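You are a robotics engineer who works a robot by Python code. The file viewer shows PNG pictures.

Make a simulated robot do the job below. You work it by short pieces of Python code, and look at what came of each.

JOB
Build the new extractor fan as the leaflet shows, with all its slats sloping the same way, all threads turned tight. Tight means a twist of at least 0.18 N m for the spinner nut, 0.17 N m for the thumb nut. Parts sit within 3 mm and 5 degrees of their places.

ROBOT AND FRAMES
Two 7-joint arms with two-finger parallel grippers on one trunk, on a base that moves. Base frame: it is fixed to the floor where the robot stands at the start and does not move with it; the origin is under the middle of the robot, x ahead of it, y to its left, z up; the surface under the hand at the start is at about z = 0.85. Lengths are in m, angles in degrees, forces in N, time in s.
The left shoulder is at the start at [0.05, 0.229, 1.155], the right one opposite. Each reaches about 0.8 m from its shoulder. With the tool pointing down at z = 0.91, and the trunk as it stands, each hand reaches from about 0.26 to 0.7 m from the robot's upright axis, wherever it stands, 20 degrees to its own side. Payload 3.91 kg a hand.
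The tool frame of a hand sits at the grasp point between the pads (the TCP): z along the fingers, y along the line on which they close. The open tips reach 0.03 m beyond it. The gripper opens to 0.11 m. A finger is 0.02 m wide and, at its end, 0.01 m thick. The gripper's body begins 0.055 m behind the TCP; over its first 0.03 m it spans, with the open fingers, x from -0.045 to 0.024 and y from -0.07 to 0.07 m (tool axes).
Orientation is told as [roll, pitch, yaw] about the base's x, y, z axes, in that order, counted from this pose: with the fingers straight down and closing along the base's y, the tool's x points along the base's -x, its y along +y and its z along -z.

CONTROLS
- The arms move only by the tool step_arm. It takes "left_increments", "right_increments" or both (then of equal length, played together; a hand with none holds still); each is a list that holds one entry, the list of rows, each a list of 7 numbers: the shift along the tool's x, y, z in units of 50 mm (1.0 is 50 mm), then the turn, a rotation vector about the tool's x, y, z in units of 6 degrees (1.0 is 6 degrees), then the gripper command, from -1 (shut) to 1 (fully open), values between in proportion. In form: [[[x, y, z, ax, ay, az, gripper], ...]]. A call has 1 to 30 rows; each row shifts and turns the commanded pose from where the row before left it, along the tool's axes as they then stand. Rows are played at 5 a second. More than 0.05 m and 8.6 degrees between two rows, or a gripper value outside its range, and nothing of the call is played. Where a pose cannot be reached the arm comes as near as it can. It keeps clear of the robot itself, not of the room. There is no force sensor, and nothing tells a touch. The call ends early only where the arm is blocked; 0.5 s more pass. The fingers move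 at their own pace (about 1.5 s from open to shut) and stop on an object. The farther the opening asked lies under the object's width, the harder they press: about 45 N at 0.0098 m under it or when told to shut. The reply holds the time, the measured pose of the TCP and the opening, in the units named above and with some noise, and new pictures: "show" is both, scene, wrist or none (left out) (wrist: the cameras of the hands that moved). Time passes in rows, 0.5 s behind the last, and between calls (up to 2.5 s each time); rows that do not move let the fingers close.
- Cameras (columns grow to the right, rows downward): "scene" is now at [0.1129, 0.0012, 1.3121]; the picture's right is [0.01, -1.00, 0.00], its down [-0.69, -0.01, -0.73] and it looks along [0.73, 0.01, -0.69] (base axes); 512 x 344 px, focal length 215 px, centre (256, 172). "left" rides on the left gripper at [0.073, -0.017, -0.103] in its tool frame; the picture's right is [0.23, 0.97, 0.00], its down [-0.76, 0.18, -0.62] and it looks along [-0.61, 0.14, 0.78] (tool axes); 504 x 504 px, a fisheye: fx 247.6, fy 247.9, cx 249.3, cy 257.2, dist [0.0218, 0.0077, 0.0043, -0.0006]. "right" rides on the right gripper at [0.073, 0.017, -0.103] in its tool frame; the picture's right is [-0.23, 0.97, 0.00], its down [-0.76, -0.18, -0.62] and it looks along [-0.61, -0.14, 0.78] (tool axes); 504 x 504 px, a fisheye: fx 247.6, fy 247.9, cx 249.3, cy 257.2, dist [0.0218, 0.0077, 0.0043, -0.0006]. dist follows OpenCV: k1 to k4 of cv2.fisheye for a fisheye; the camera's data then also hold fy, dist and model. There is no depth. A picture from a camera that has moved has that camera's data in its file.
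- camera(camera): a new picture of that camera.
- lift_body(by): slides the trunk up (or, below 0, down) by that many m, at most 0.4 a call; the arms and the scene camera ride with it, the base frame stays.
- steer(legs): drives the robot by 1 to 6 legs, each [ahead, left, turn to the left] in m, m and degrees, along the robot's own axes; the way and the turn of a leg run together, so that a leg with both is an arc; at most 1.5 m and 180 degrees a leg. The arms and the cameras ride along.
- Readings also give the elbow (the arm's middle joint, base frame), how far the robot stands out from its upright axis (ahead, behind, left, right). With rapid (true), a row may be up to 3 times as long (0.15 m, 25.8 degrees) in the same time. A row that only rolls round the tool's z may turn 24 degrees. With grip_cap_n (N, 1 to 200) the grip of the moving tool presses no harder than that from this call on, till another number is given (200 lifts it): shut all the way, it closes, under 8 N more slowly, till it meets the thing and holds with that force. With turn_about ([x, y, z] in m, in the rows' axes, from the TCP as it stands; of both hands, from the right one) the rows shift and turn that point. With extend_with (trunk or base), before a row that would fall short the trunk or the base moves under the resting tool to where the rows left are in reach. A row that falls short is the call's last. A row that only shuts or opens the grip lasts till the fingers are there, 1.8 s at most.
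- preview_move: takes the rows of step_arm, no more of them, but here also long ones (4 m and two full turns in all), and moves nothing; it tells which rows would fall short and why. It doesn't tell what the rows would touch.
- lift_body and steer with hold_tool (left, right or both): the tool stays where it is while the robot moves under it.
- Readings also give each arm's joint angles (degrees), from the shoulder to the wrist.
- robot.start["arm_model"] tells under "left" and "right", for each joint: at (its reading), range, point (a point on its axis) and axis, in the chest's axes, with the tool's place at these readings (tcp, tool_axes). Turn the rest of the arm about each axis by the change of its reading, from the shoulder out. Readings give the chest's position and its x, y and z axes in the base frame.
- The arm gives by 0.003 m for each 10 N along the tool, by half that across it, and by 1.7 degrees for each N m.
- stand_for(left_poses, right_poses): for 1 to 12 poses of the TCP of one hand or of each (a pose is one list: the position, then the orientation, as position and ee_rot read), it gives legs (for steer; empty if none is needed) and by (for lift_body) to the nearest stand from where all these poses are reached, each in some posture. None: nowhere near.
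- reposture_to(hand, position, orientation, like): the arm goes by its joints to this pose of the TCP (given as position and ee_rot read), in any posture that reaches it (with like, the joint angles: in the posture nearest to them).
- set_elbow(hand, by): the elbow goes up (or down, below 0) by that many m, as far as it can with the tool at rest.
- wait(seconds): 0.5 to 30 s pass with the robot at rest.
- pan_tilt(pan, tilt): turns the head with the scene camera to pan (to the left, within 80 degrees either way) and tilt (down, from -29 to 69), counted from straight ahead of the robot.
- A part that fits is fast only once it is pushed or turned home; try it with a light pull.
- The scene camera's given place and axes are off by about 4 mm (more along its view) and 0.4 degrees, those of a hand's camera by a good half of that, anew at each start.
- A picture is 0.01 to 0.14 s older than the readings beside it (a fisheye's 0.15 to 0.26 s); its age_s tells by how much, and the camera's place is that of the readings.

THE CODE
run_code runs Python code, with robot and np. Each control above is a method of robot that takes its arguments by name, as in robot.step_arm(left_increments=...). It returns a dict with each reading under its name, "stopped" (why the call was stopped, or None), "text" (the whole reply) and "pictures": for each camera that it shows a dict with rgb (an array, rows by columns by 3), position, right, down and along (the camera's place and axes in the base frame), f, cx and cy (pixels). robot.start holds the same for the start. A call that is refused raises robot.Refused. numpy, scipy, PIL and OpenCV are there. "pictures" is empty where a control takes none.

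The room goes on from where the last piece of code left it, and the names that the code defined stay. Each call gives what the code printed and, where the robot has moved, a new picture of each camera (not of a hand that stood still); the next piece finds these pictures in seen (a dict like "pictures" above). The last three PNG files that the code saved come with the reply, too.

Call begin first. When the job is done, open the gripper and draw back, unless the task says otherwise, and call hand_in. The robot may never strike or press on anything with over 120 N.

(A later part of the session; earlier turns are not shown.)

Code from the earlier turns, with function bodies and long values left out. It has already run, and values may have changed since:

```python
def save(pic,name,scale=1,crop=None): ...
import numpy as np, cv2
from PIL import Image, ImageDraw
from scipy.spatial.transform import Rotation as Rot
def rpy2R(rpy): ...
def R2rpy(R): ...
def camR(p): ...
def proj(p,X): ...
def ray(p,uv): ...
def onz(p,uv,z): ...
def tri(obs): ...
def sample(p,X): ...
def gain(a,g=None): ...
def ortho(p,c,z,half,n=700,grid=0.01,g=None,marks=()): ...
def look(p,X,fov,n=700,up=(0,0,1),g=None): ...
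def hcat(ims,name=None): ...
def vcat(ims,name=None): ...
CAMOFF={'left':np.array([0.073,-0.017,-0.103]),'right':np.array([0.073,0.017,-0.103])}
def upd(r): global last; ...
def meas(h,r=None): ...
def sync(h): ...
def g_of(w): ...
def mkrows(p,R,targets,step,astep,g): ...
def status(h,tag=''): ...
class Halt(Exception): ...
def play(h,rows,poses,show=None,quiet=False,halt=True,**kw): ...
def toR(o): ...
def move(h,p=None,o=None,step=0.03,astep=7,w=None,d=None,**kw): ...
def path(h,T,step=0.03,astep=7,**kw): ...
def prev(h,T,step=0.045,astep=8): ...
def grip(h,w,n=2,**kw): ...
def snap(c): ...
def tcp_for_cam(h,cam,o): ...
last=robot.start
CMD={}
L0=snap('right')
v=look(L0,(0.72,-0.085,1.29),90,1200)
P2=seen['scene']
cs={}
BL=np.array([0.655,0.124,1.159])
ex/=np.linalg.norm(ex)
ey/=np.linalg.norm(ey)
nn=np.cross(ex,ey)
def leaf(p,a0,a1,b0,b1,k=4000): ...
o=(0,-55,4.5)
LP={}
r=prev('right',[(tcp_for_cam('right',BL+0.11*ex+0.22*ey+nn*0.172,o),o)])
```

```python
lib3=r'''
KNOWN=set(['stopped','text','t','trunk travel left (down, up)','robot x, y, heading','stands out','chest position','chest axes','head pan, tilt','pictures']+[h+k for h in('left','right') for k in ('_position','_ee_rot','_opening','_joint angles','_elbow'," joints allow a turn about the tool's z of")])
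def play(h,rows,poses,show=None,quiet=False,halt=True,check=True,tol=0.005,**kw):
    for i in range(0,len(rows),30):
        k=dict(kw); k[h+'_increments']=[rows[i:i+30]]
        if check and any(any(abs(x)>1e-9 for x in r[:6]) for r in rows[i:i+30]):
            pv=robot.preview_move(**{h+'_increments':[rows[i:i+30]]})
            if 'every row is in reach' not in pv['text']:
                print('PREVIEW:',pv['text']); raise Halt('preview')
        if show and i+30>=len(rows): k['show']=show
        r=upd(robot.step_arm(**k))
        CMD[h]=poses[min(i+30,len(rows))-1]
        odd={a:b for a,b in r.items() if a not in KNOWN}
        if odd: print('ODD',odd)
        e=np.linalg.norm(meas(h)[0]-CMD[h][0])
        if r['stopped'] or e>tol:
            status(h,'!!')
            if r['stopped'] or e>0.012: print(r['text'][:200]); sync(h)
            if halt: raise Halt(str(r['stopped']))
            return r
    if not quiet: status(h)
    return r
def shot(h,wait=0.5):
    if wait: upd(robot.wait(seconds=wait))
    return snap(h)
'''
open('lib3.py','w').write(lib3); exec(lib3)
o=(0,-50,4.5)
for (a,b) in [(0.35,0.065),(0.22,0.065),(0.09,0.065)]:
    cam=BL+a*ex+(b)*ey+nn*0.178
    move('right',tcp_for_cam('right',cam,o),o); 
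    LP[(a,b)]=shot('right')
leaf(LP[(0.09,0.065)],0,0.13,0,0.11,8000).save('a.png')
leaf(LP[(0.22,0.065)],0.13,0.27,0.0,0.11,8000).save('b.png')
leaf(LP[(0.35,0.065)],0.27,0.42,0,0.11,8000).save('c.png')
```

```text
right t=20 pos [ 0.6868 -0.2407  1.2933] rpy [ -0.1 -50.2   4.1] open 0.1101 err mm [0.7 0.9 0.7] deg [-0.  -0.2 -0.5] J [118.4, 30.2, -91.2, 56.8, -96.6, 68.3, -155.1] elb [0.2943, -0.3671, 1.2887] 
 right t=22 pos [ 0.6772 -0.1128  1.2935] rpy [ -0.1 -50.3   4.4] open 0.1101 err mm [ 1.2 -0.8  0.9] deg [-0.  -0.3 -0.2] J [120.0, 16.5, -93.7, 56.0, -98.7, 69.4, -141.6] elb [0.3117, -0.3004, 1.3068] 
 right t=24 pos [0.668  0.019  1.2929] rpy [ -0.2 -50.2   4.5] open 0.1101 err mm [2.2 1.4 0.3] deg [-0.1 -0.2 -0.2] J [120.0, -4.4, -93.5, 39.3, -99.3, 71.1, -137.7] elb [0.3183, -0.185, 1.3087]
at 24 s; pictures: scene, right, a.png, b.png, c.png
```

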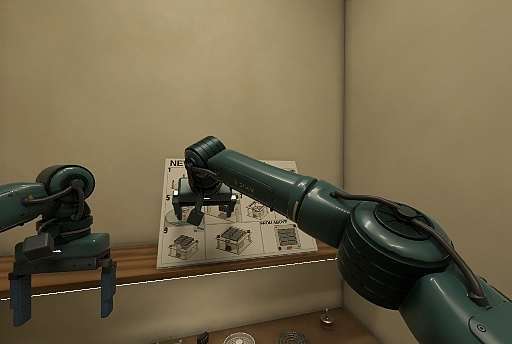

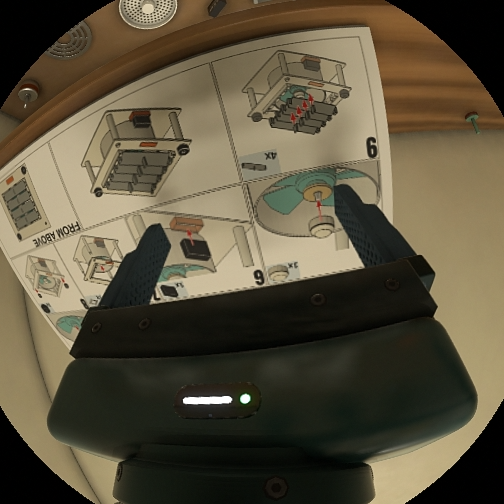

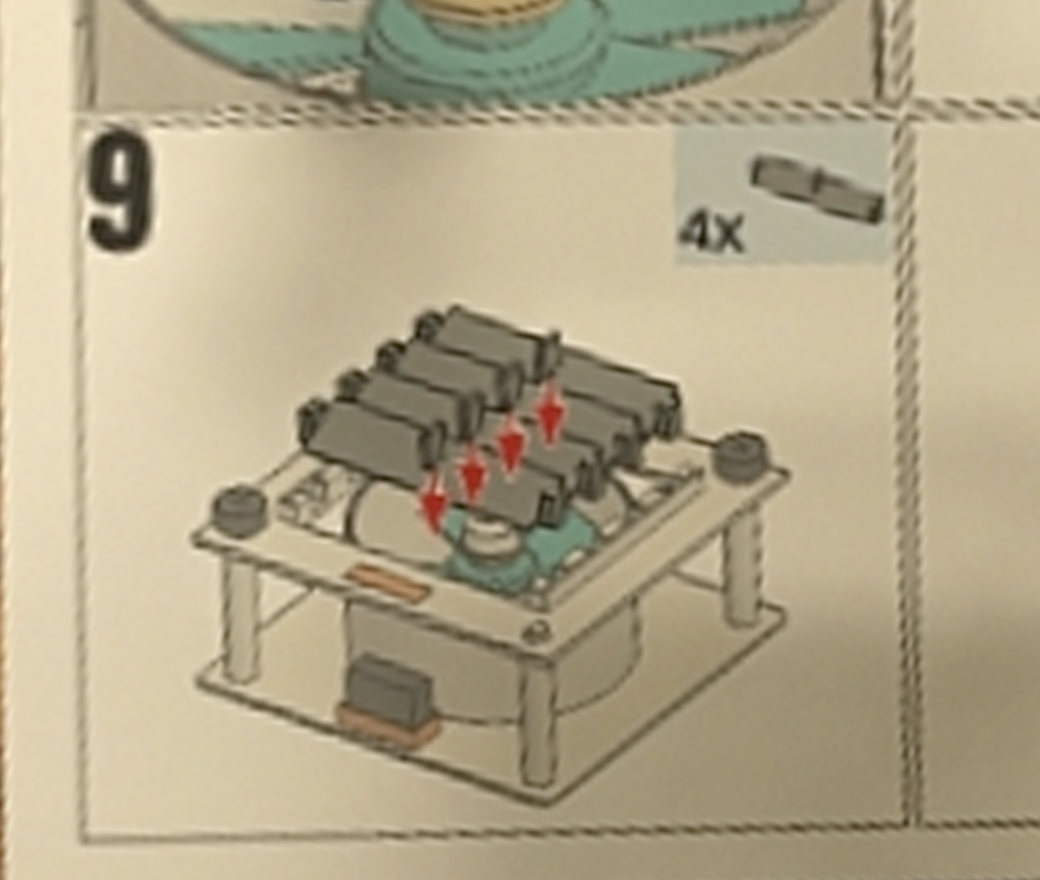

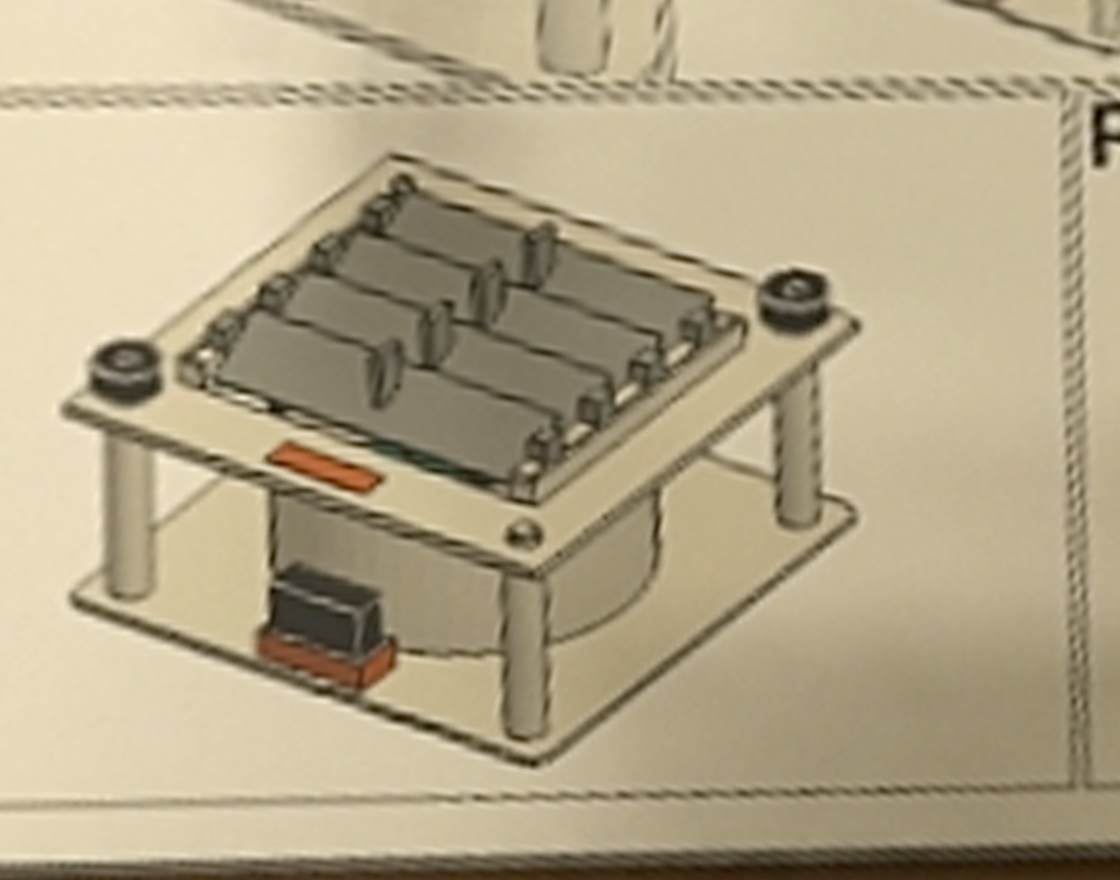

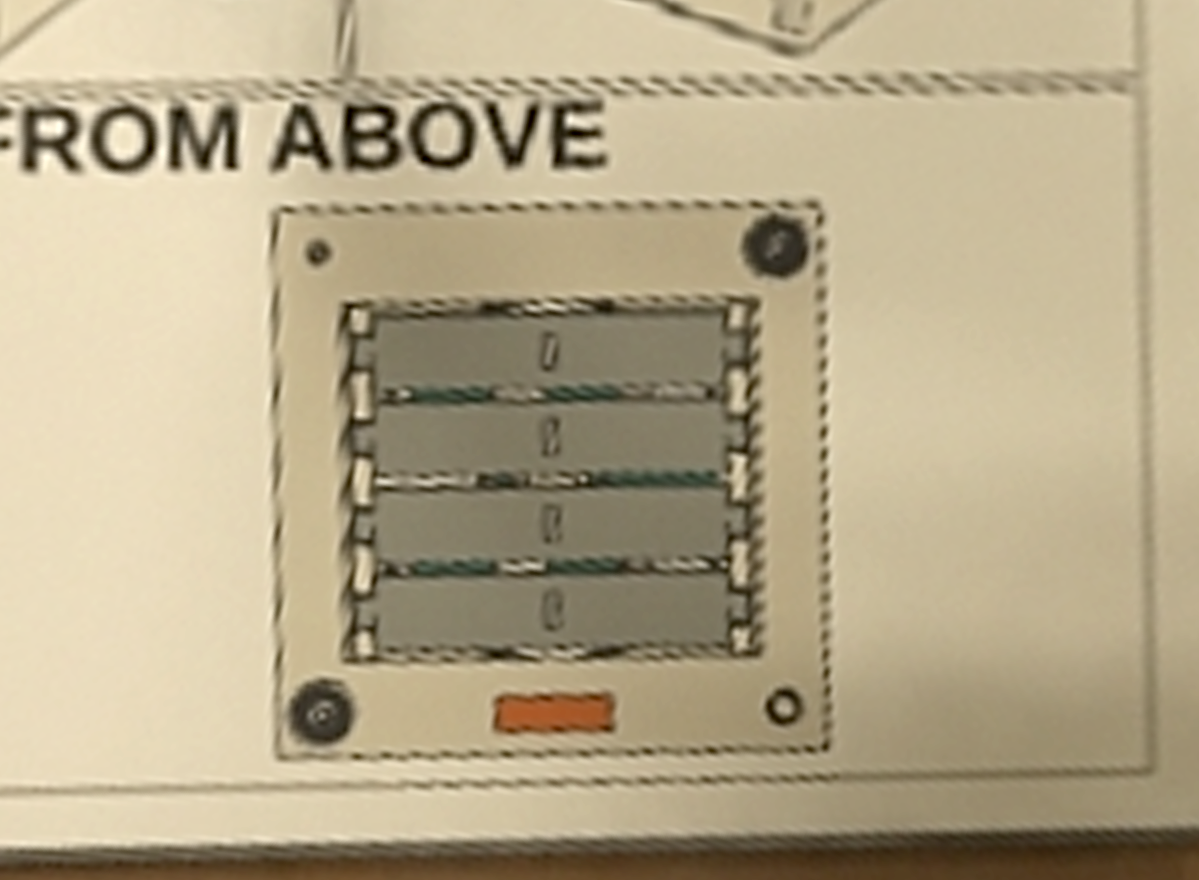

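```python
o=(0,-40,10)
for (a,b) in [(0.13,0.13),(0.33,0.13)]:
    cam=BL+a*ex+(b)*ey+nn*0.19
    move('right',tcp_for_cam('right',cam,o),o); 
    LP[(a,b)]=shot('right')
hcat([leaf(LP[(0.13,0.13)],0,0.215,0.085,0.275,5500)],'a.png')
hcat([leaf(LP[(0.33,0.13)],0.21,0.425,0.085,0.275,5500)],'b.png')
```

```text
PREVIEW: right hand would fall short: row 2 (row 2: the arm is stretched; short by 0.026 m and 5.0 degrees; the last pose is in reach with the trunk moved by 0.1 m; with extend_with the robot looks for a place from which the rows are in reach)
Traceback (most recent call last):
  File "code10", line 5, in <module>
    move('right',tcp_for_cam('right',cam,o),o);
    ~~~~^^^^^^^^^^^^^^^^^^^^^^^^^^^^^^^^^^^^^^
Halt: preview
at 24 s; pictures: scene
```

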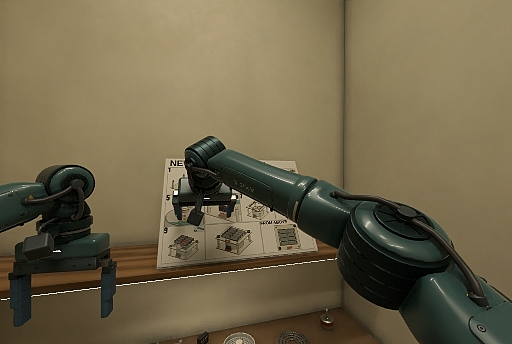

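```python
upd(robot.lift_body(by=0.07)); sync('left'); sync('right'); status('right')
o=(0,-45,6)
for (a,b) in [(0.13,0.14),(0.33,0.14)]:
    cam=BL+a*ex+(b)*ey+nn*0.19
    move('right',tcp_for_cam('right',cam,o),o); 
    LP[(a,b)]=shot('right')
hcat([leaf(LP[(0.13,0.14)],0,0.215,0.085,0.275,5500)],'a.png')
hcat([leaf(LP[(0.33,0.14)],0.21,0.425,0.085,0.275,5500)],'b.png')
```

```text
right t=26 pos [0.6705 0.0171 1.3622] rpy [ -0.1 -50.2   4.5] open 0.1101 err mm [0. 0. 0.] deg [0. 0. 0.] J [120.3, -4.4, -94.5, 39.1, -98.2, 70.6, -137.8] elb [0.3152, -0.1846, 1.3796] 
 right t=26 pos [ 0.6909 -0.0157  1.3523] rpy [  0.2 -44.7   5.9] open 0.1101 err mm [-3.1  1.3 -0.6] deg [0.1 0.3 0. ] J [117.7, -8.3, -91.4, 21.9, -93.3, 72.6, -154.0] elb [0.3195, -0.1635, 1.3631] 
 right t=29 pos [ 0.7081 -0.2179  1.3542] rpy [  0.3 -44.8   5.9] open 0.1101 err mm [-1.4 -1.5  1.3] deg [0.2 0.2 0.1] J [116.7, 20.2, -90.1, 40.5, -92.1, 71.6, -164.2] elb [0.3168, -0.3175, 1.3595]
at 29 s; pictures: scene, right, left, a.png, b.png
```

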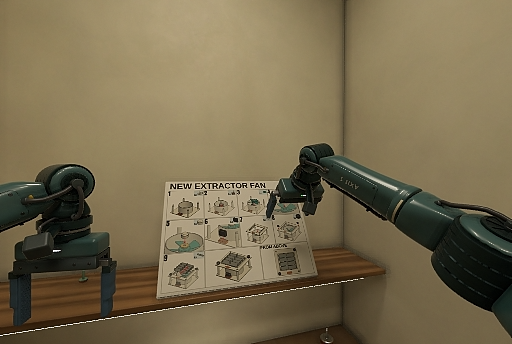

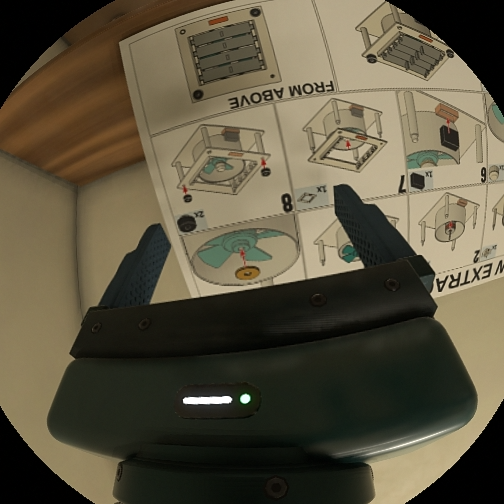

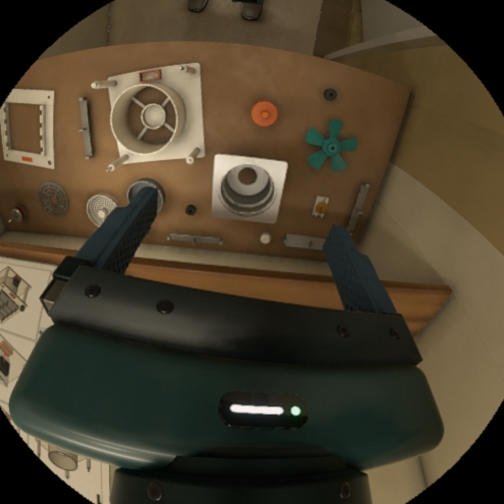

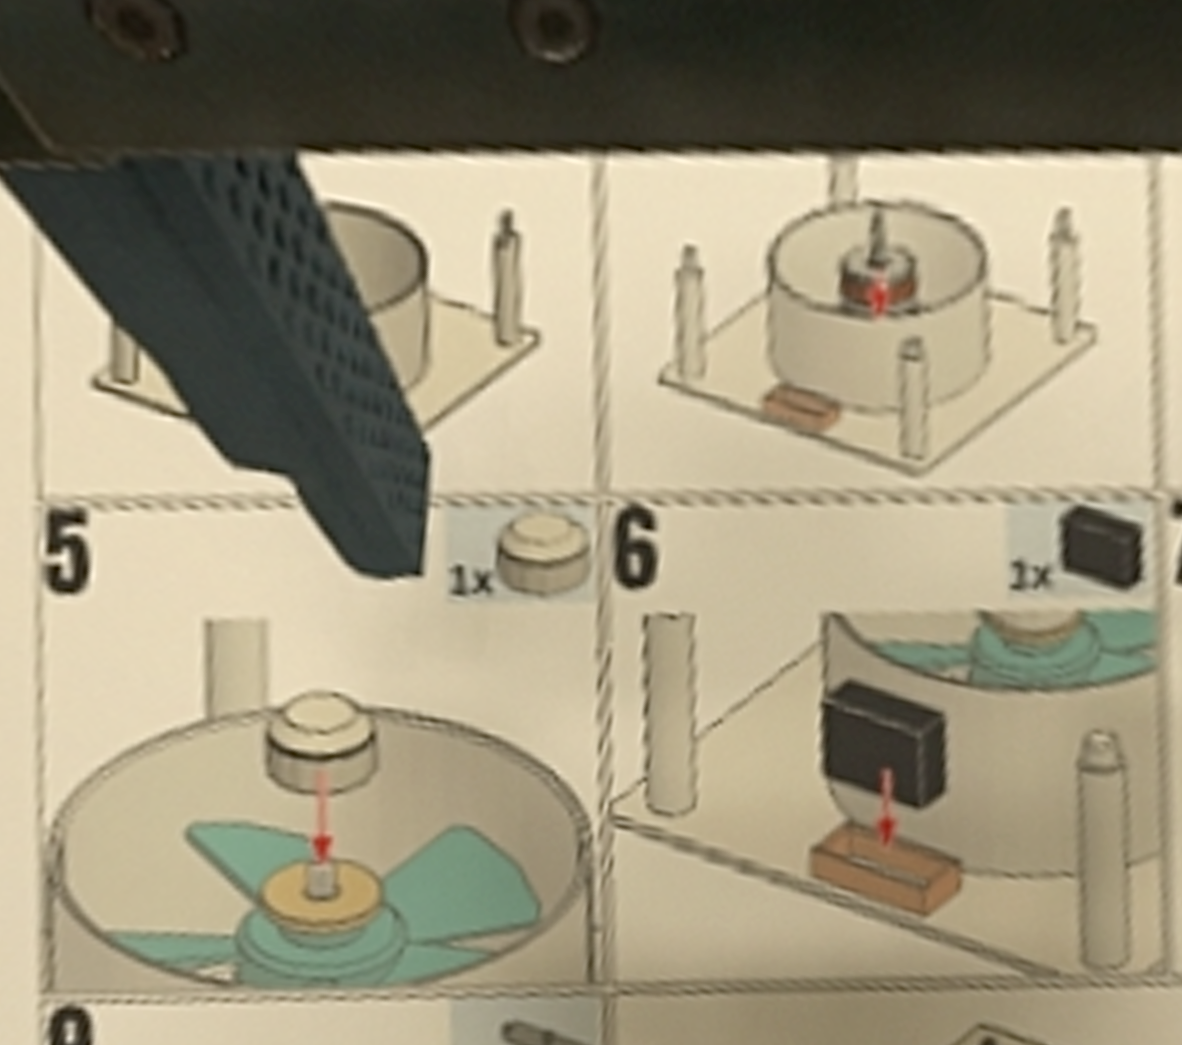

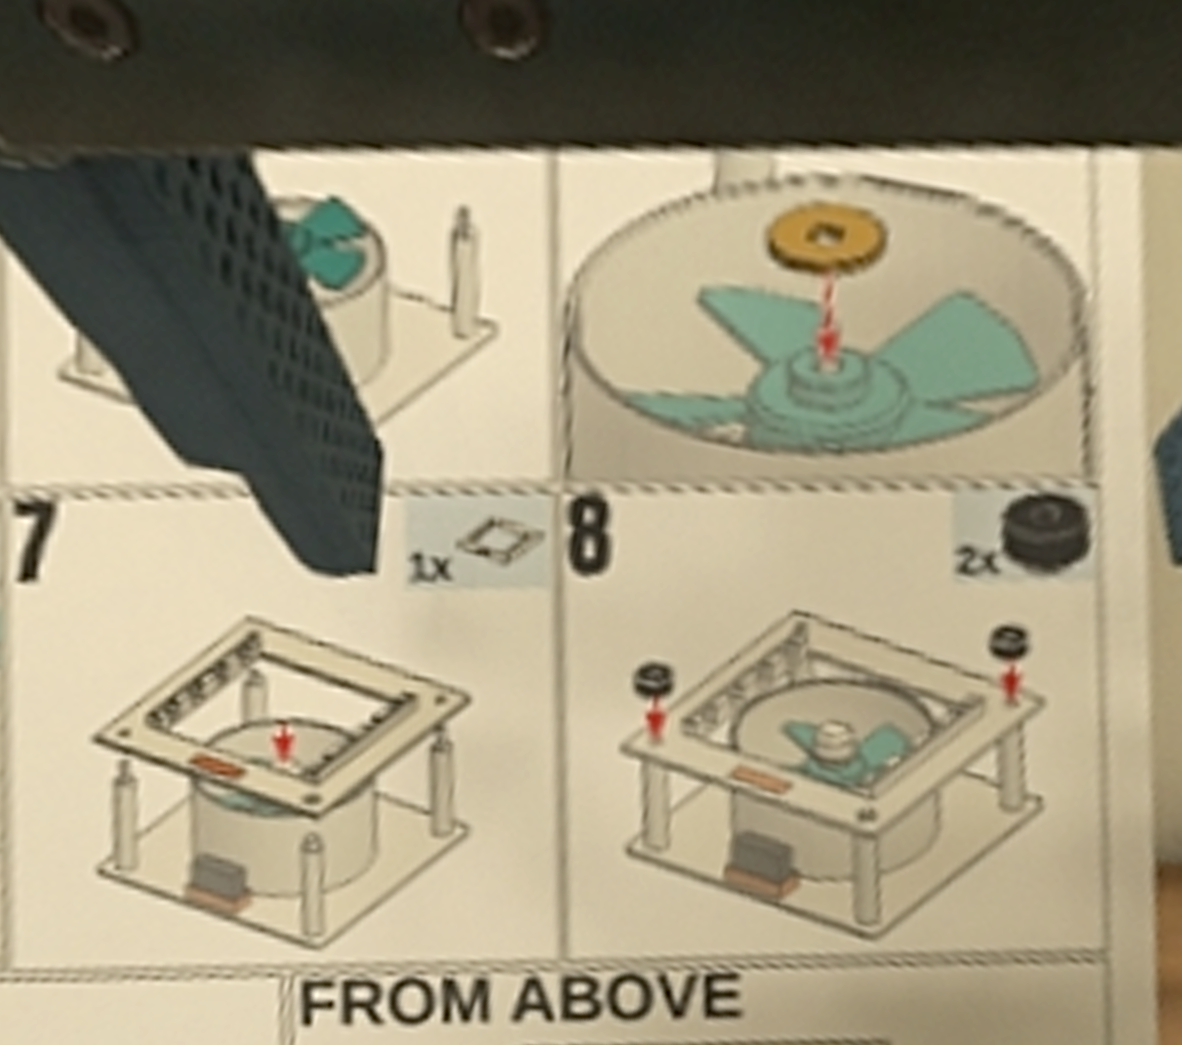

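```python
move('right',(0.56,-0.17,1.33),(0,-30,0))
move('right',(0.48,-0.15,1.24),(0,0,0))
r=upd(robot.pan_tilt(pan=-65,tilt=35)); PR=r['pictures']['scene']
r=upd(robot.pan_tilt(pan=65,tilt=35)); PL=r['pictures']['scene']
save(PL,'a.png',2.5); save(PR,'b.png',2.5)
r=upd(robot.pan_tilt(pan=0,tilt=45)); print(r['stands out'])
```

```text
right t=31 pos [ 0.5564 -0.1686  1.3293] rpy [ -0.2 -29.9  -0.2] open 0.1101 err mm [-3.6  1.4 -0.7] deg [-0.2  0.1 -0.3] J [123.7, 31.7, -90.6, 78.7, -87.3, 92.1, -132.7] elb [0.2757, -0.3772, 1.3798] 
 right t=32 pos [ 0.4775 -0.1497  1.2402] rpy [ 0.   0.1 -0.3] open 0.1101 err mm [-2.5  0.3  0.2] deg [ 0.   0.1 -0.3] J [116.5, 31.6, -91.4, 83.9, -68.3, 104.7, -125.0] elb [0.2993, -0.3743, 1.3475] 
[0.57, 0.295, 0.457, 0.437]
at 38 s; pictures: scene, right, a.png, b.png
```

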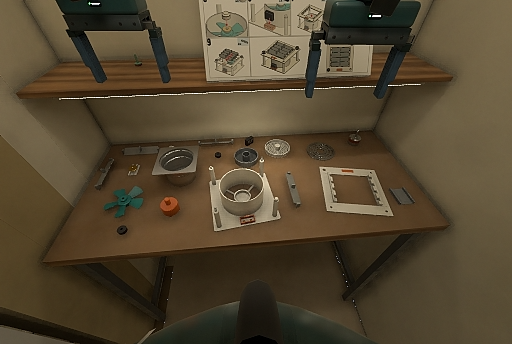

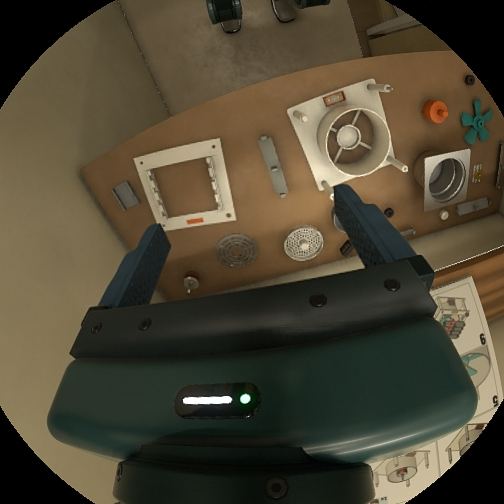

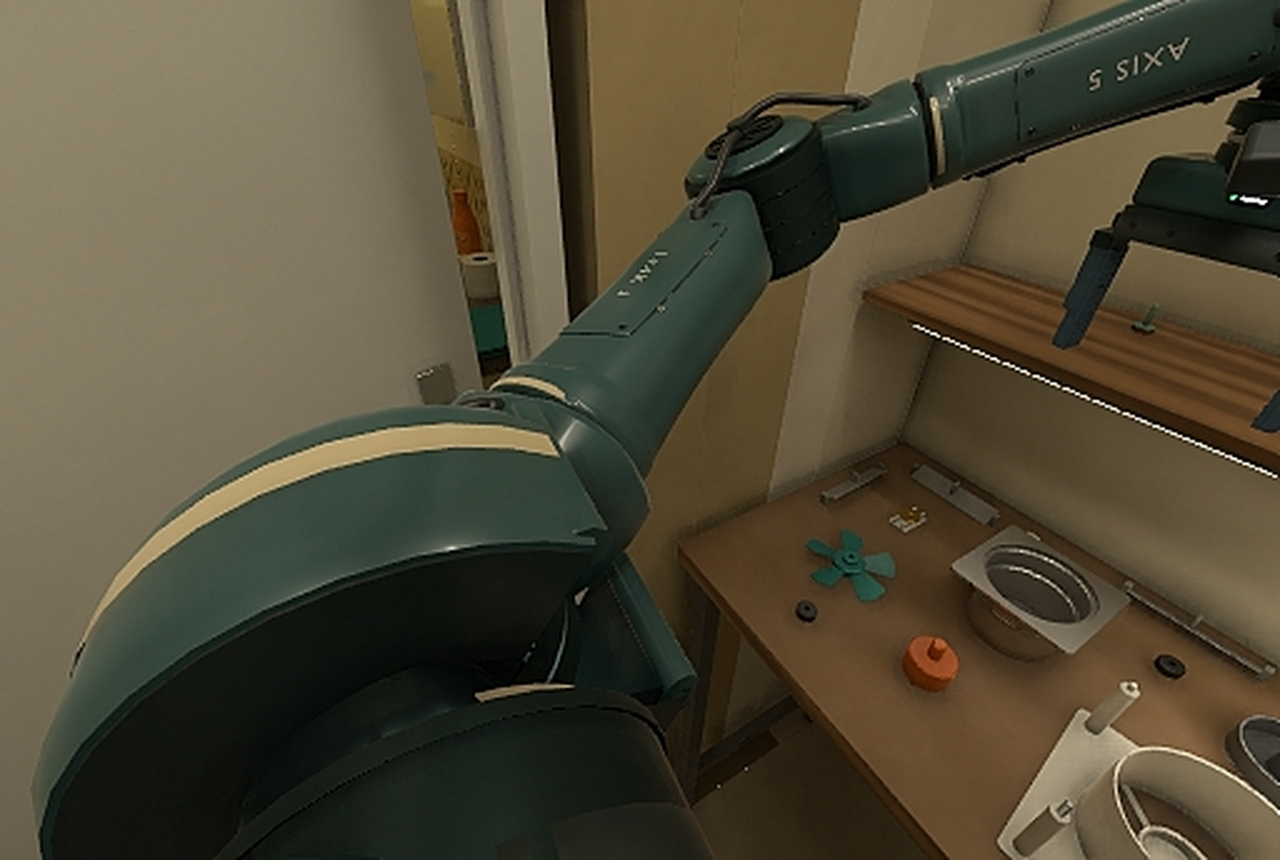

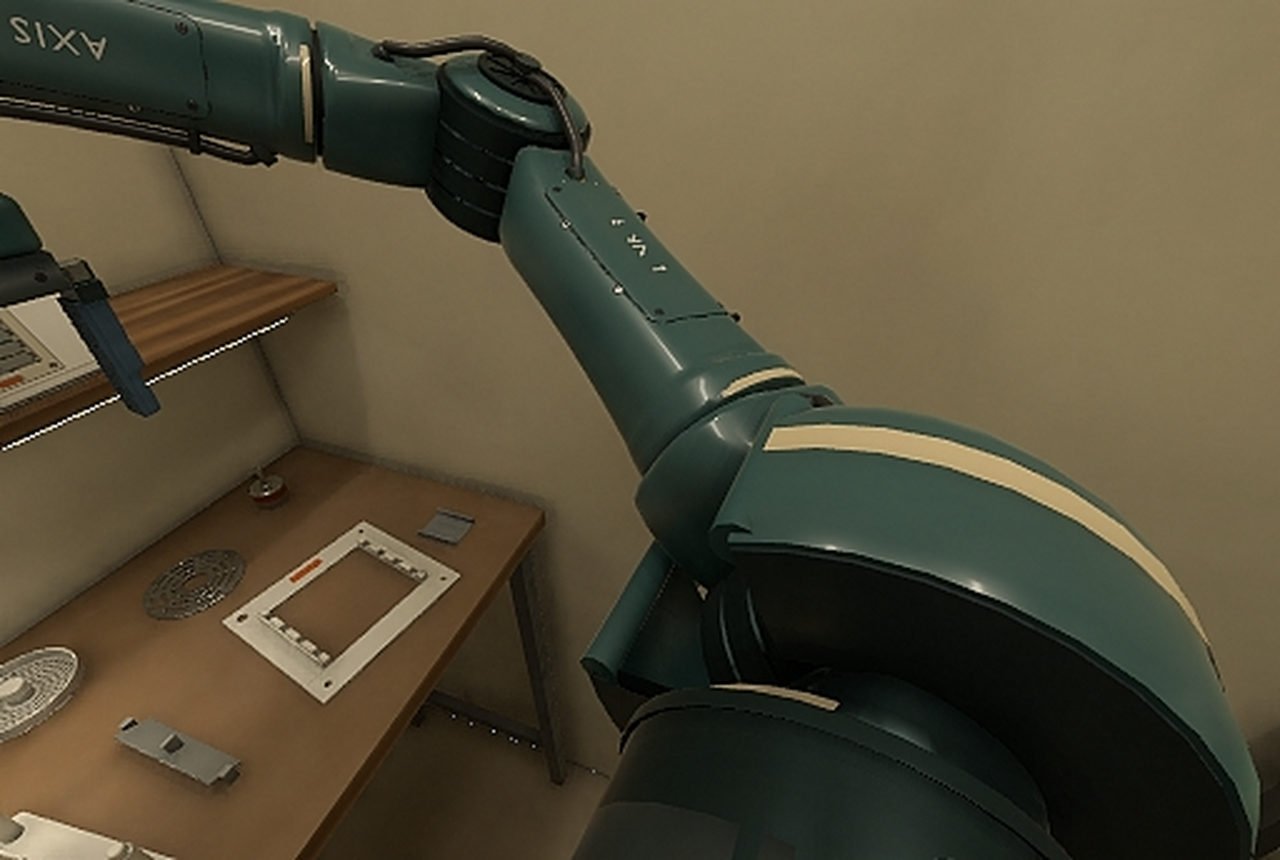

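```python
lib4=r'''
AM=robot.start['arm_model']
TH=np.radians(4.6)
def room(p):
    p=np.asarray(p,float); return np.stack([p[...,0]*np.cos(TH)+p[...,1]*np.sin(TH),-p[...,0]*np.sin(TH)+p[...,1]*np.cos(TH),p[...,2]],-1)
def chest(r=None):
    r=r or last; return np.array(r['chest position']),np.array(r['chest axes']).T
def fk(h,q,ch=None):
    m=AM[h]; R=np.eye(3); t=np.zeros(3); pts=[]; axs=[]
    for i in range(7):
        a=np.array(m['axis'][i]); a=a/np.linalg.norm(a); p=np.array(m['point'][i])
        pts.append(R@p+t); axs.append(R@a)
        Ri=Rot.from_rotvec(a*np.radians(q[i]-m['at'][i])).as_matrix()
        t=t+R@(p-Ri@p); R=R@Ri
    tcp=R@np.array(m['tcp'])+t; Rt=R@np.array(m['tool_axes']).T
    cp,cR=ch or chest()
    return cR@tcp+cp,cR@Rt,np.array(pts)@cR.T+cp,np.array(axs)@cR.T
def clear(h,q=None,ch=None):
    q=last[h+'_joint angles'] if q is None else q
    tcp,Rt,pts,axs=fk(h,q,ch)
    e=room(pts[3]); w=room(pts[5])
    wall=min(0.505-e[1],e[1]+0.578)-0.062
    s=np.linspace(0,1,25)[:,None]; F=e+(w-e)*s
    du=np.maximum(0.625-F[:,0],0); dz=np.maximum(np.maximum(1.135-F[:,2],F[:,2]-1.16),0)
    sh=(np.hypot(du,dz)-0.05).min()
    return round(float(wall),3),round(float(sh),3)
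def status(h,tag=''):
    p,R=meas(h); pc,Rc=CMD[h]
    print(tag,h,'t=%.0f'%last['t'],'pos',p,'rpy',np.array(last[h+'_ee_rot']),'open',last[h+'_opening'],'err',np.round((p-pc)*1000,1),np.round(np.degrees(Rot.from_matrix(R@Rc.T).as_rotvec()),1),'J',[int(round(x)) for x in last[h+'_joint angles']],'elb',np.round(last[h+'_elbow'],2),'clr wall,shelf',clear(h), ('STOP '+str(last['stopped'])) if last['stopped'] else '')
'''
open('lib4.py','w').write(lib4); exec(lib4)
for h in('left','right'):
    t,R,pts,axs=fk(h,last[h+'_joint angles']); print(t,R2rpy(R),pts[3],pts[5]); status(h)
move('left',(0.46,0.22,1.24),(0,0,0))
upd(robot.lift_body(by=-0.14)); sync('left'); sync('right'); status('left'); status('right'); print(last['chest position'],last['stands out'])
r=upd(robot.pan_tilt(pan=0,tilt=30)); PS1=r['pictures']['scene']; save(PS1,'a.png',3)
```

```text
[0.522  0.2284 1.2469] [ 0.019  -0.0064  0.0576] [0.2983 0.3907 1.3188] [0.522  0.2283 1.4369]
 left t=38 pos [0.5223 0.2281 1.2466] rpy [0.  0.  0.1] open 0.1099 err [ 1.2 -1.7  1.6] [ 0.  -0.1 -0. ] J [110, 35, -83, 72, -79, 112, -140] elb [0.3  0.39 1.32] clr wall,shelf (0.078, 0.234) 
[ 0.478  -0.1509  1.2407] [-0.0074  0.1424 -0.2666] [ 0.2961 -0.3752  1.348 ] [ 0.4784 -0.1509  1.4307]
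 right t=38 pos [ 0.478  -0.1498  1.2405] rpy [ 0.1  0.1 -0.3] open 0.1101 err [-2.   0.2  0.5] [ 0.1  0.1 -0.3] J [116, 32, -91, 84, -68, 105, -125] elb [ 0.29 -0.37  1.35] clr wall,shelf (0.118, 0.265) 
 left t=39 pos [0.4595 0.2207 1.2418] rpy [ 0.  -0.1  0.1] open 0.1099 err [-0.5  0.7  1.8] [ 0.  -0.1  0.1] J [119, 43, -93, 90, -68, 106, -130] elb [0.26 0.43 1.34] clr wall,shelf (0.039, 0.259) 
 left t=42 pos [0.4604 0.2195 1.1017] rpy [0. 0. 0.] open 0.1099 err [0. 0. 0.] [0. 0. 0.] J [119, 43, -93, 90, -68, 106, -130] elb [0.26 0.42 1.2 ] clr wall,shelf (0.039, 0.15) 
 right t=42 pos [ 0.4772 -0.1488  1.1018] rpy [ 0.1  0.1 -0.3] open 0.1101 err [0. 0. 0.] [0. 0. 0.] J [117, 32, -93, 84, -68, 104, -125] elb [ 0.29 -0.37  1.22] clr wall,shelf (0.119, 0.158) 
[-0.0004, -0.0001, 1.088] [0.525, 0.295, 0.49, 0.438]
at 43 s; pictures: scene, right, left, a.png
```

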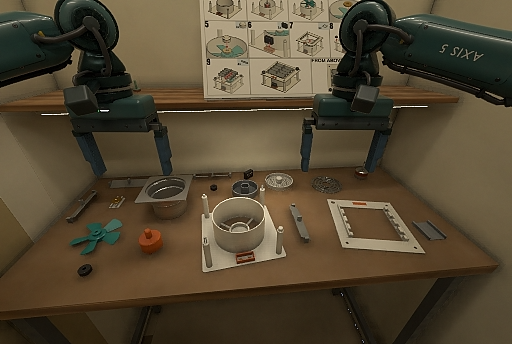

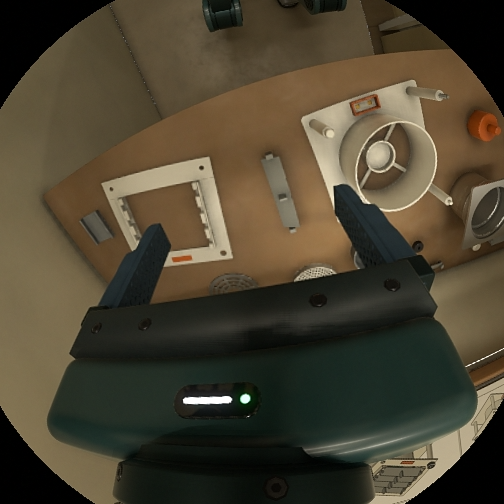

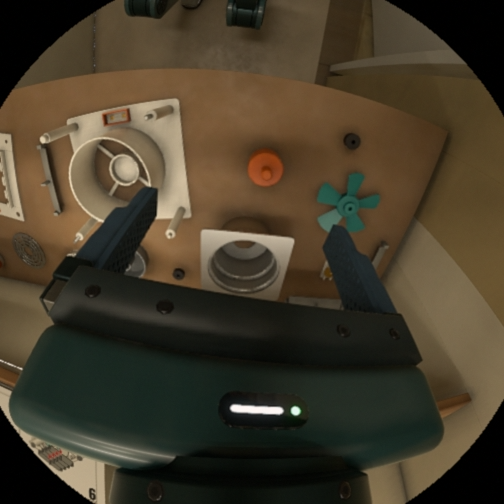

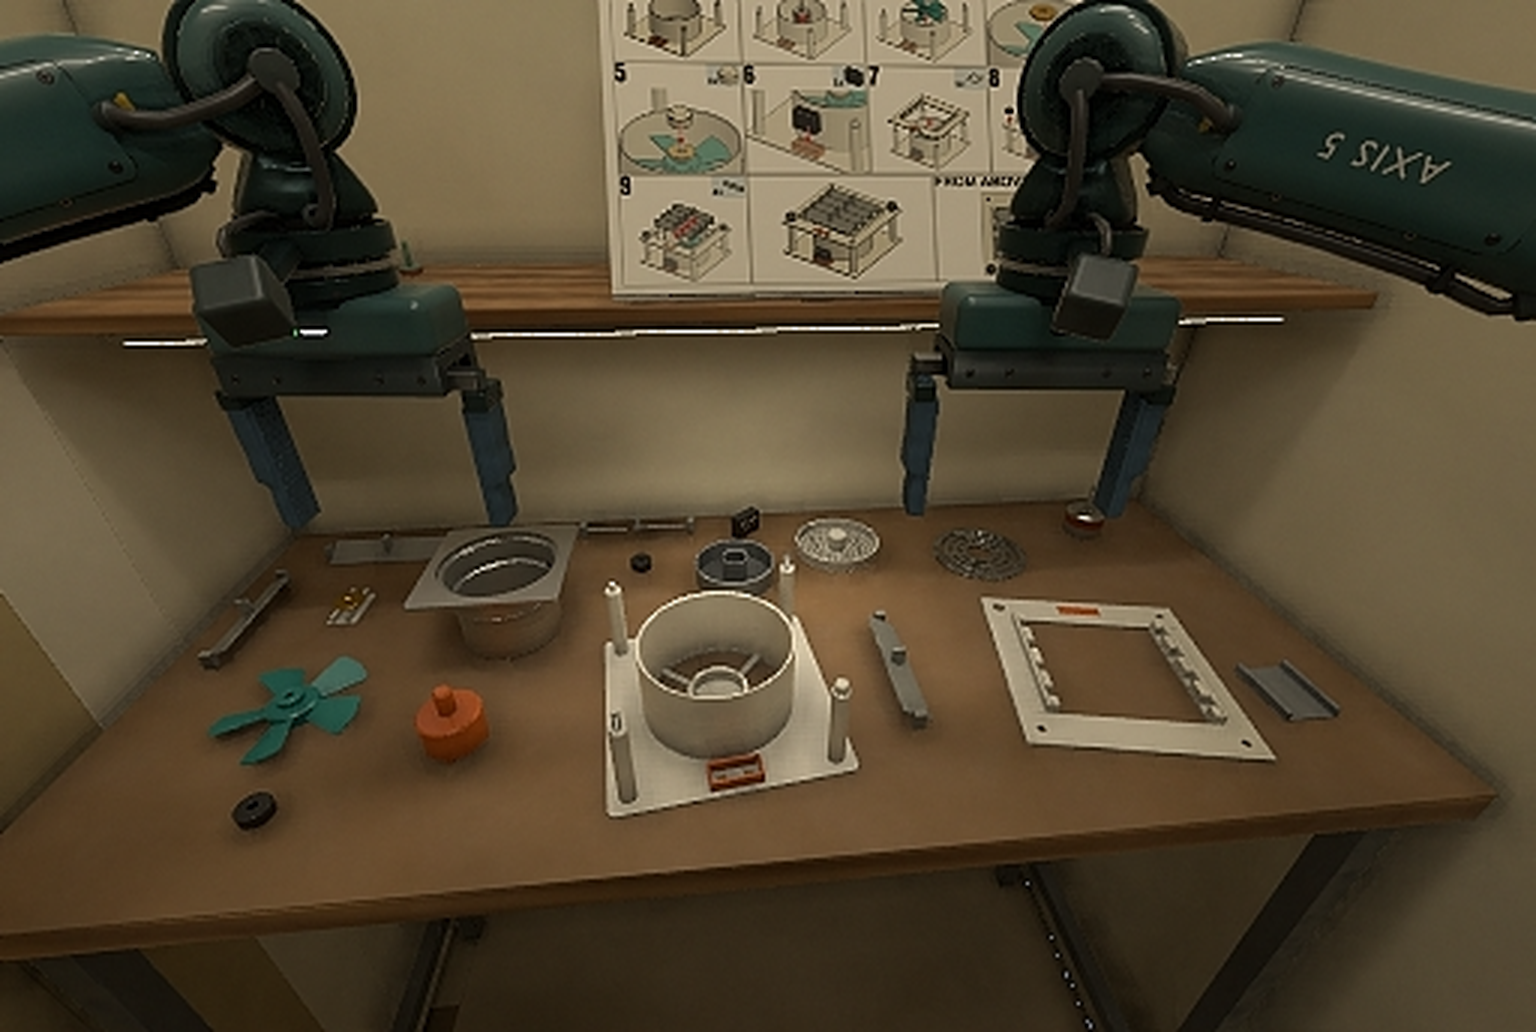

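```python
import time; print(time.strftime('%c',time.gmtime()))
upd(robot.lift_body(by=0.10)); sync('left'); sync('right')
upd(robot.set_elbow(hand='left',by=0.05)); status('left')
def shot(h,wait=0.6):
    r=upd(robot.wait(seconds=wait)) if wait else last
    r2=robot.camera(camera=h); p=r2['pictures'][h]
    if h+'_position' in r2: upd(r2)
    p['tcp'],p['R']=meas(h); p['hand']=h
    return p
move('right',(0.52,-0.13,1.28),(0,-40,0))
CALR=[]
Cc=BL+0.24*ex+0.13*ey
def calpose(h,C,rpy,roll,dist):
    R=rpy2R(rpy)@Rot.from_euler('z',roll,degrees=True).as_matrix()
    vd=R@np.array([-np.sin(np.radians(10)),0,np.cos(np.radians(10))])
    return C-vd*dist-R@CAMOFF[h],R
for rpy,roll,dist in [((0,-55,5),0,0.27),((0,-55,5),50,0.27),((0,-55,5),100,0.27),((0,-55,5),150,0.27),((0,-45,25),110,0.25),((0,-70,25),60,0.27),((0,-70,20),10,0.25),((0,-35,10),-15,0.26)]:
    p,R=calpose('right',Cc,rpy,roll,dist)
    print(p,(p-BL)@nn)
    move('right',p,R,astep=8); CALR.append(shot('right'))
hcat([Image.fromarray(c['rgb']) for c in CALR[:4]],'a.png')
print(CALR[-1]['R'].T@(CALR[-1]['position']-CALR[-1]['tcp']),CALR[-1]['R'].T@camR(CALR[-1]))
```

```text
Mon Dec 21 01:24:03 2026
 left t=46 pos [0.4592 0.22   1.2012] rpy [0. 0. 0.] open 0.1099 err [-1.9  0.4  0.2] [ 0.   0.  -0.1] J [134, 40, -115, 90, -58, 96, -136] elb [0.24 0.42 1.35] clr wall,shelf (0.048, 0.227) 
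 right t=47 pos [ 0.5191 -0.1283  1.2812] rpy [ -0.2 -39.9   0. ] open 0.1101 err [-0.9  1.7  1.2] [-0.2  0.1 -0.1] J [126, 34, -91, 97, -94, 87, -117] elb [ 0.27 -0.39  1.34] clr wall,shelf (0.11, 0.31) 
[ 0.6207 -0.1376  1.3871] 0.1593908184796761
 right t=49 pos [ 0.6199 -0.1372  1.3893] rpy [  0.  -55.    5.3] open 0.1101 err [-0.8  0.4  2.2] [-0.   0.   0.3] J [126, 26, -88, 70, -101, 75, -139] elb [ 0.29 -0.35  1.35] clr wall,shelf (0.149, 0.326) 
[ 0.6091 -0.1526  1.3688] 0.16147700751281233
 right t=51 pos [ 0.6081 -0.152   1.3708] rpy [ 47.8 -31.7 -59.4] open 0.1101 err [-1.   0.6  2. ] [ 0.2 -0.1  0. ] J [124, 30, -87, 77, -103, 76, -86] elb [ 0.28 -0.37  1.34] clr wall,shelf (0.126, 0.318) 
[ 0.5941 -0.1457  1.3483] 0.16400916791545528
 right t=54 pos [ 0.5919 -0.1451  1.3498] rpy [ 54.8   8.4 -90.9] open 0.1101 err [-2.2  0.6  1.5] [ 0.2 -0.2 -0.2] J [121, 33, -84, 84, -107, 78, -31] elb [ 0.28 -0.38  1.33] clr wall,shelf (0.115, 0.31) 
[ 0.5863 -0.1218  1.3403] 0.16517826154743454
 right t=56 pos [ 0.5856 -0.1203  1.3413] rpy [  35.6   45.3 -129.7] open 0.1101 err [-0.7  1.5  1. ] [ 0.1 -0.1  0.1] J [118, 30, -81, 86, -110, 81, 22] elb [ 0.29 -0.37  1.32] clr wall,shelf (0.127, 0.306) 
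[ 0.638  -0.1808  1.3551] 0.13157439636193627
 right t=58 pos [ 0.6374 -0.1804  1.3556] rpy [ 43.2  14.  -79. ] open 0.1101 err [-0.6  0.4  0.5] [0.  0.  0.4] J [116, 28, -75, 56, -89, 80, -63] elb [ 0.3  -0.36  1.32] clr wall,shelf (0.137, 0.29) 
[ 0.6111 -0.2035  1.3265] 0.14243490550251833
 right t=61 pos [ 0.6099 -0.203   1.328 ] rpy [ 67.3 -28.3 -53.6] open 0.1101 err [-1.2  0.5  1.5] [-0.2 -0.2  0.3] J [107, 51, -76, 92, -102, 51, -96] elb [ 0.25 -0.46  1.26] clr wall,shelf (0.041, 0.257) 
[ 0.6266 -0.1738  1.3459] 0.13644252141936133
 right t=63 pos [ 0.6261 -0.1726  1.349 ] rpy [ 24.8 -67.9  -6.3] open 0.1101 err [-0.5  1.2  3.1] [-0.3 -0.1  0.3] J [113, 43, -81, 88, -108, 53, -137] elb [ 0.27 -0.43  1.28] clr wall,shelf (0.069, 0.265) 
[ 0.6776 -0.1302  1.4156] 0.1233878803092509
PREVIEW: right hand would fall short: row 5, 6 (row 5: joint 7 at its end (1 is at the shoulder); short by 0.016 m and 7.0 degrees; no clear posture reaches the last pose from here; it does with the base 0.2 m ahead and 0.0 to the left; it does with the tool turned by [11.0, -27.0, 4.0] degrees about the base axes; with extend_with the robot looks for a place from which the rows are in reach)
Traceback (most recent call last):
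  File "code14", line 21, in <module>
    move('right',p,R,astep=8); CALR.append(shot('right'))
    ~~~~^^^^^^^^^^^^^^^^^^^^^
Halt: preview
at 64 s; pictures: scene, right, left
```

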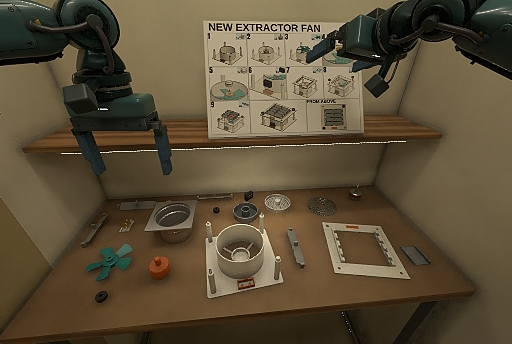

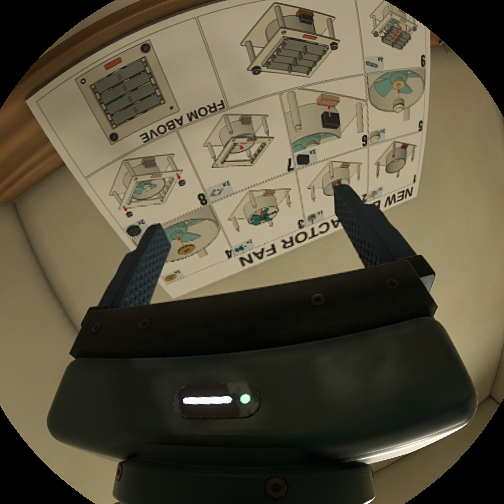

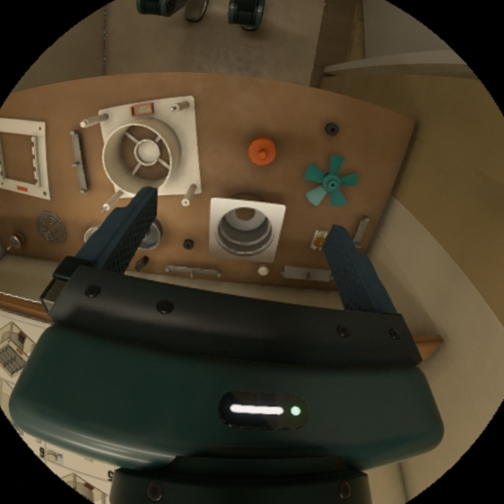

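```python
from scipy.optimize import least_squares
lib5=r'''
from scipy.optimize import least_squares
CORR={'right':np.zeros(6),'left':np.zeros(6)}
def fix(p,x):
    q=dict(p); R=camR(p); q['position']=p['position']+R@x[:3]; R2=R@Rot.from_rotvec(x[3:6]).as_matrix()
    q['right'],q['down'],q['along']=R2.T; return q
def handmask(h):
    m=np.zeros((504,504),np.uint8); cv2.circle(m,(250,257),262,255,-1); m[:3]=0; m[:,:3]=0; m[:,-3:]=0
    if h=='right': poly=[(0,310),(90,300),(152,218),(172,222),(175,245),(160,292),(352,262),(328,215),(330,180),(352,180),(425,250),(504,240),(504,504),(0,504)]
    else: poly=[(0,245),(65,252),(140,182),(162,184),(162,220),(135,266),(335,294),(320,240),(335,220),(352,228),(400,308),(504,320),(504,504),(0,504)]
    cv2.fillPoly(m,[np.array(poly)],0); return m
'''
open('lib5.py','w').write(lib5); exec(lib5)
def leafcal(views,h,x0,pl0,k=1500):
    def plane(pl):
        R=Rot.from_rotvec([pl[1]*ex+pl[2]*ey][0]).as_matrix()
        return BL+nn*pl[0],R@ex,R@ey
    x=x0.copy(); pl=pl0.copy(); M=handmask(h)
    for it in range(3):
        O,e1,e2=plane(pl)
        A,B=np.meshgrid(np.arange(0,0.425,1/k),np.arange(0,0.3,1/k)); X=O+A[...,None]*e1+B[...,None]*e2
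        G=[];MM=[]
        for p in views:
            q=fix(p,x); uv=proj(q,X).astype(np.float32)
            g=cv2.remap(cv2.cvtColor(p['rgb'],cv2.COLOR_RGB2GRAY).astype(np.float32),uv[...,0],uv[...,1],cv2.INTER_CUBIC)
            G.append(cv2.GaussianBlur(g,(0,0),1.2)); MM.append(cv2.remap(M,uv[...,0],uv[...,1],cv2.INTER_NEAREST)>0)
        W=18; S=16 if it==0 else 5
        tracks=[]
        for cy in range(40,G[0].shape[0]-40,24):
            for cx in range(40,G[0].shape[1]-40,24):
                vis=[i for i in range(len(views)) if MM[i][cy-W-5:cy+W+6,cx-W-5:cx+W+6].all()]
                if len(vis)<3: continue
                T=G[vis[0]][cy-W:cy+W+1,cx-W:cx+W+1]
                gx,gy=np.gradient(T); ev=np.linalg.eigvalsh(np.cov(np.stack([gx.ravel(),gy.ravel()])))
                if ev[0]<5: continue
                obs=[]
                for i in vis:
                    Rr=cv2.matchTemplate(G[i][cy-W-S:cy+W+S+1,cx-W-S:cx+W+S+1],T,cv2.TM_CCOEFF_NORMED)
                    _,mv,_,(u,v_)=cv2.minMaxLoc(Rr)
                    if mv<0.85 or min(u,v_)==0 or max(u,v_)==2*S: continue
                    du=0.5*(Rr[v_,u-1]-Rr[v_,u+1])/(Rr[v_,u-1]-2*mv+Rr[v_,u+1]); dv=0.5*(Rr[v_-1,u]-Rr[v_+1,u])/(Rr[v_-1,u]-2*mv+Rr[v_+1,u])
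                    Xw=O+(cx+u+du-S)/k*e1+(cy+v_+dv-S)/k*e2
                    obs.append((i,proj(fix(views[i],x),Xw)))
                if len(obs)>=3: tracks.append(obs)
        ti=np.array([t for t,o in enumerate(tracks) for _ in o]); vi=np.array([i for o in tracks for i,_ in o]); UV=np.array([u for o in tracks for _,u in o])
        def res(z):
            O,e1,e2=plane(z[6:9]); n=np.cross(e1,e2); P=np.zeros((len(ti),2))
            for i,p in enumerate(views):
                q=fix(p,z[:6]); s=vi==i; d=ray(q,UV[s]+z[9:11]); t=((O-q['position'])@n)/(d@n); Xw=q['position']+d*t[:,None]-O
                P[s]=np.stack([Xw@e1,Xw@e2],1)
            m=np.stack([np.bincount(ti,P[:,j])/np.bincount(ti) for j in (0,1)],1)
            return np.r_[((P-m[ti])*1000).ravel(),z[9:11]*1000]
        s=least_squares(res,np.r_[x,pl,0,0],loss='soft_l1',f_scale=0.4,x_scale=np.r_[[1e-3]*9,1,1]); x=s.x[:6]; pl=s.x[6:9]
        r=res(s.x)[:-2].reshape(-1,2)
        print(len(tracks),len(ti),'rms',r.std().round(3),'t mm',x[:3]*1000,'rot deg',np.degrees(x[3:]),pl)
    print([np.round(r[vi==i].mean(0),2).tolist() for i in range(len(views))])
    return x,pl
views=CALR+[L0]+list(LP.values())
xr,pl=leafcal(views,'right',np.zeros(6),np.zeros(3))
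xr2,pl2=leafcal(CALR,'right',xr,pl)
```

```text
285 3132 rms 0.735 t mm [ 2.0294  1.9739 -2.2453] rot deg [0.1134 0.1623 0.1139] [ 0.0104 -0.0094  0.0214]
285 3138 rms 0.735 t mm [ 1.9932  1.9857 -2.2288] rot deg [0.118  0.1709 0.1121] [ 0.0103 -0.009   0.0215]
285 3139 rms 0.735 t mm [ 1.9968  1.9876 -2.2251] rot deg [0.1187 0.1699 0.1126] [ 0.0103 -0.0091  0.0215]
[[-0.4, -0.73], [0.14, 0.41], [-0.36, 0.31], [0.07, 0.07], [0.35, -0.35], [-0.28, -0.53], [0.3, 1.01], [2.01, 0.48], [0.22, 0.42], [-1.24, 0.27], [-0.45, -0.54], [-0.97, -0.11], [0.19, 0.19], [-1.01, -1.3], [-0.08, -0.92], [0.46, 0.12], [1.02, 0.73], [0.72, -0.95], [-0.93, -0.12], [-0.2, 0.49]]
237 1338 rms 0.479 t mm [ 2.7917 -2.0219  1.0331] rot deg [-0.2767 -0.2128  0.5234] [ 0.011  -0.0167  0.019 ]
234 1333 rms 0.477 t mm [ 2.8562 -1.6764  0.255 ] rot deg [-0.2882 -0.2599  0.5705] [ 0.011  -0.0174  0.0189]
235 1335 rms 0.476 t mm [ 2.8964 -1.6774  0.3107] rot deg [-0.2817 -0.2758  0.5825] [ 0.0111 -0.0175  0.0188]
[[-0.29, -0.7], [0.2, 0.43], [-0.28, 0.27], [-0.02, 0.03], [0.39, -0.27], [-0.15, -0.64], [0.22, 0.9]]
at 64 s; pictures: none, as the robot has not moved
```

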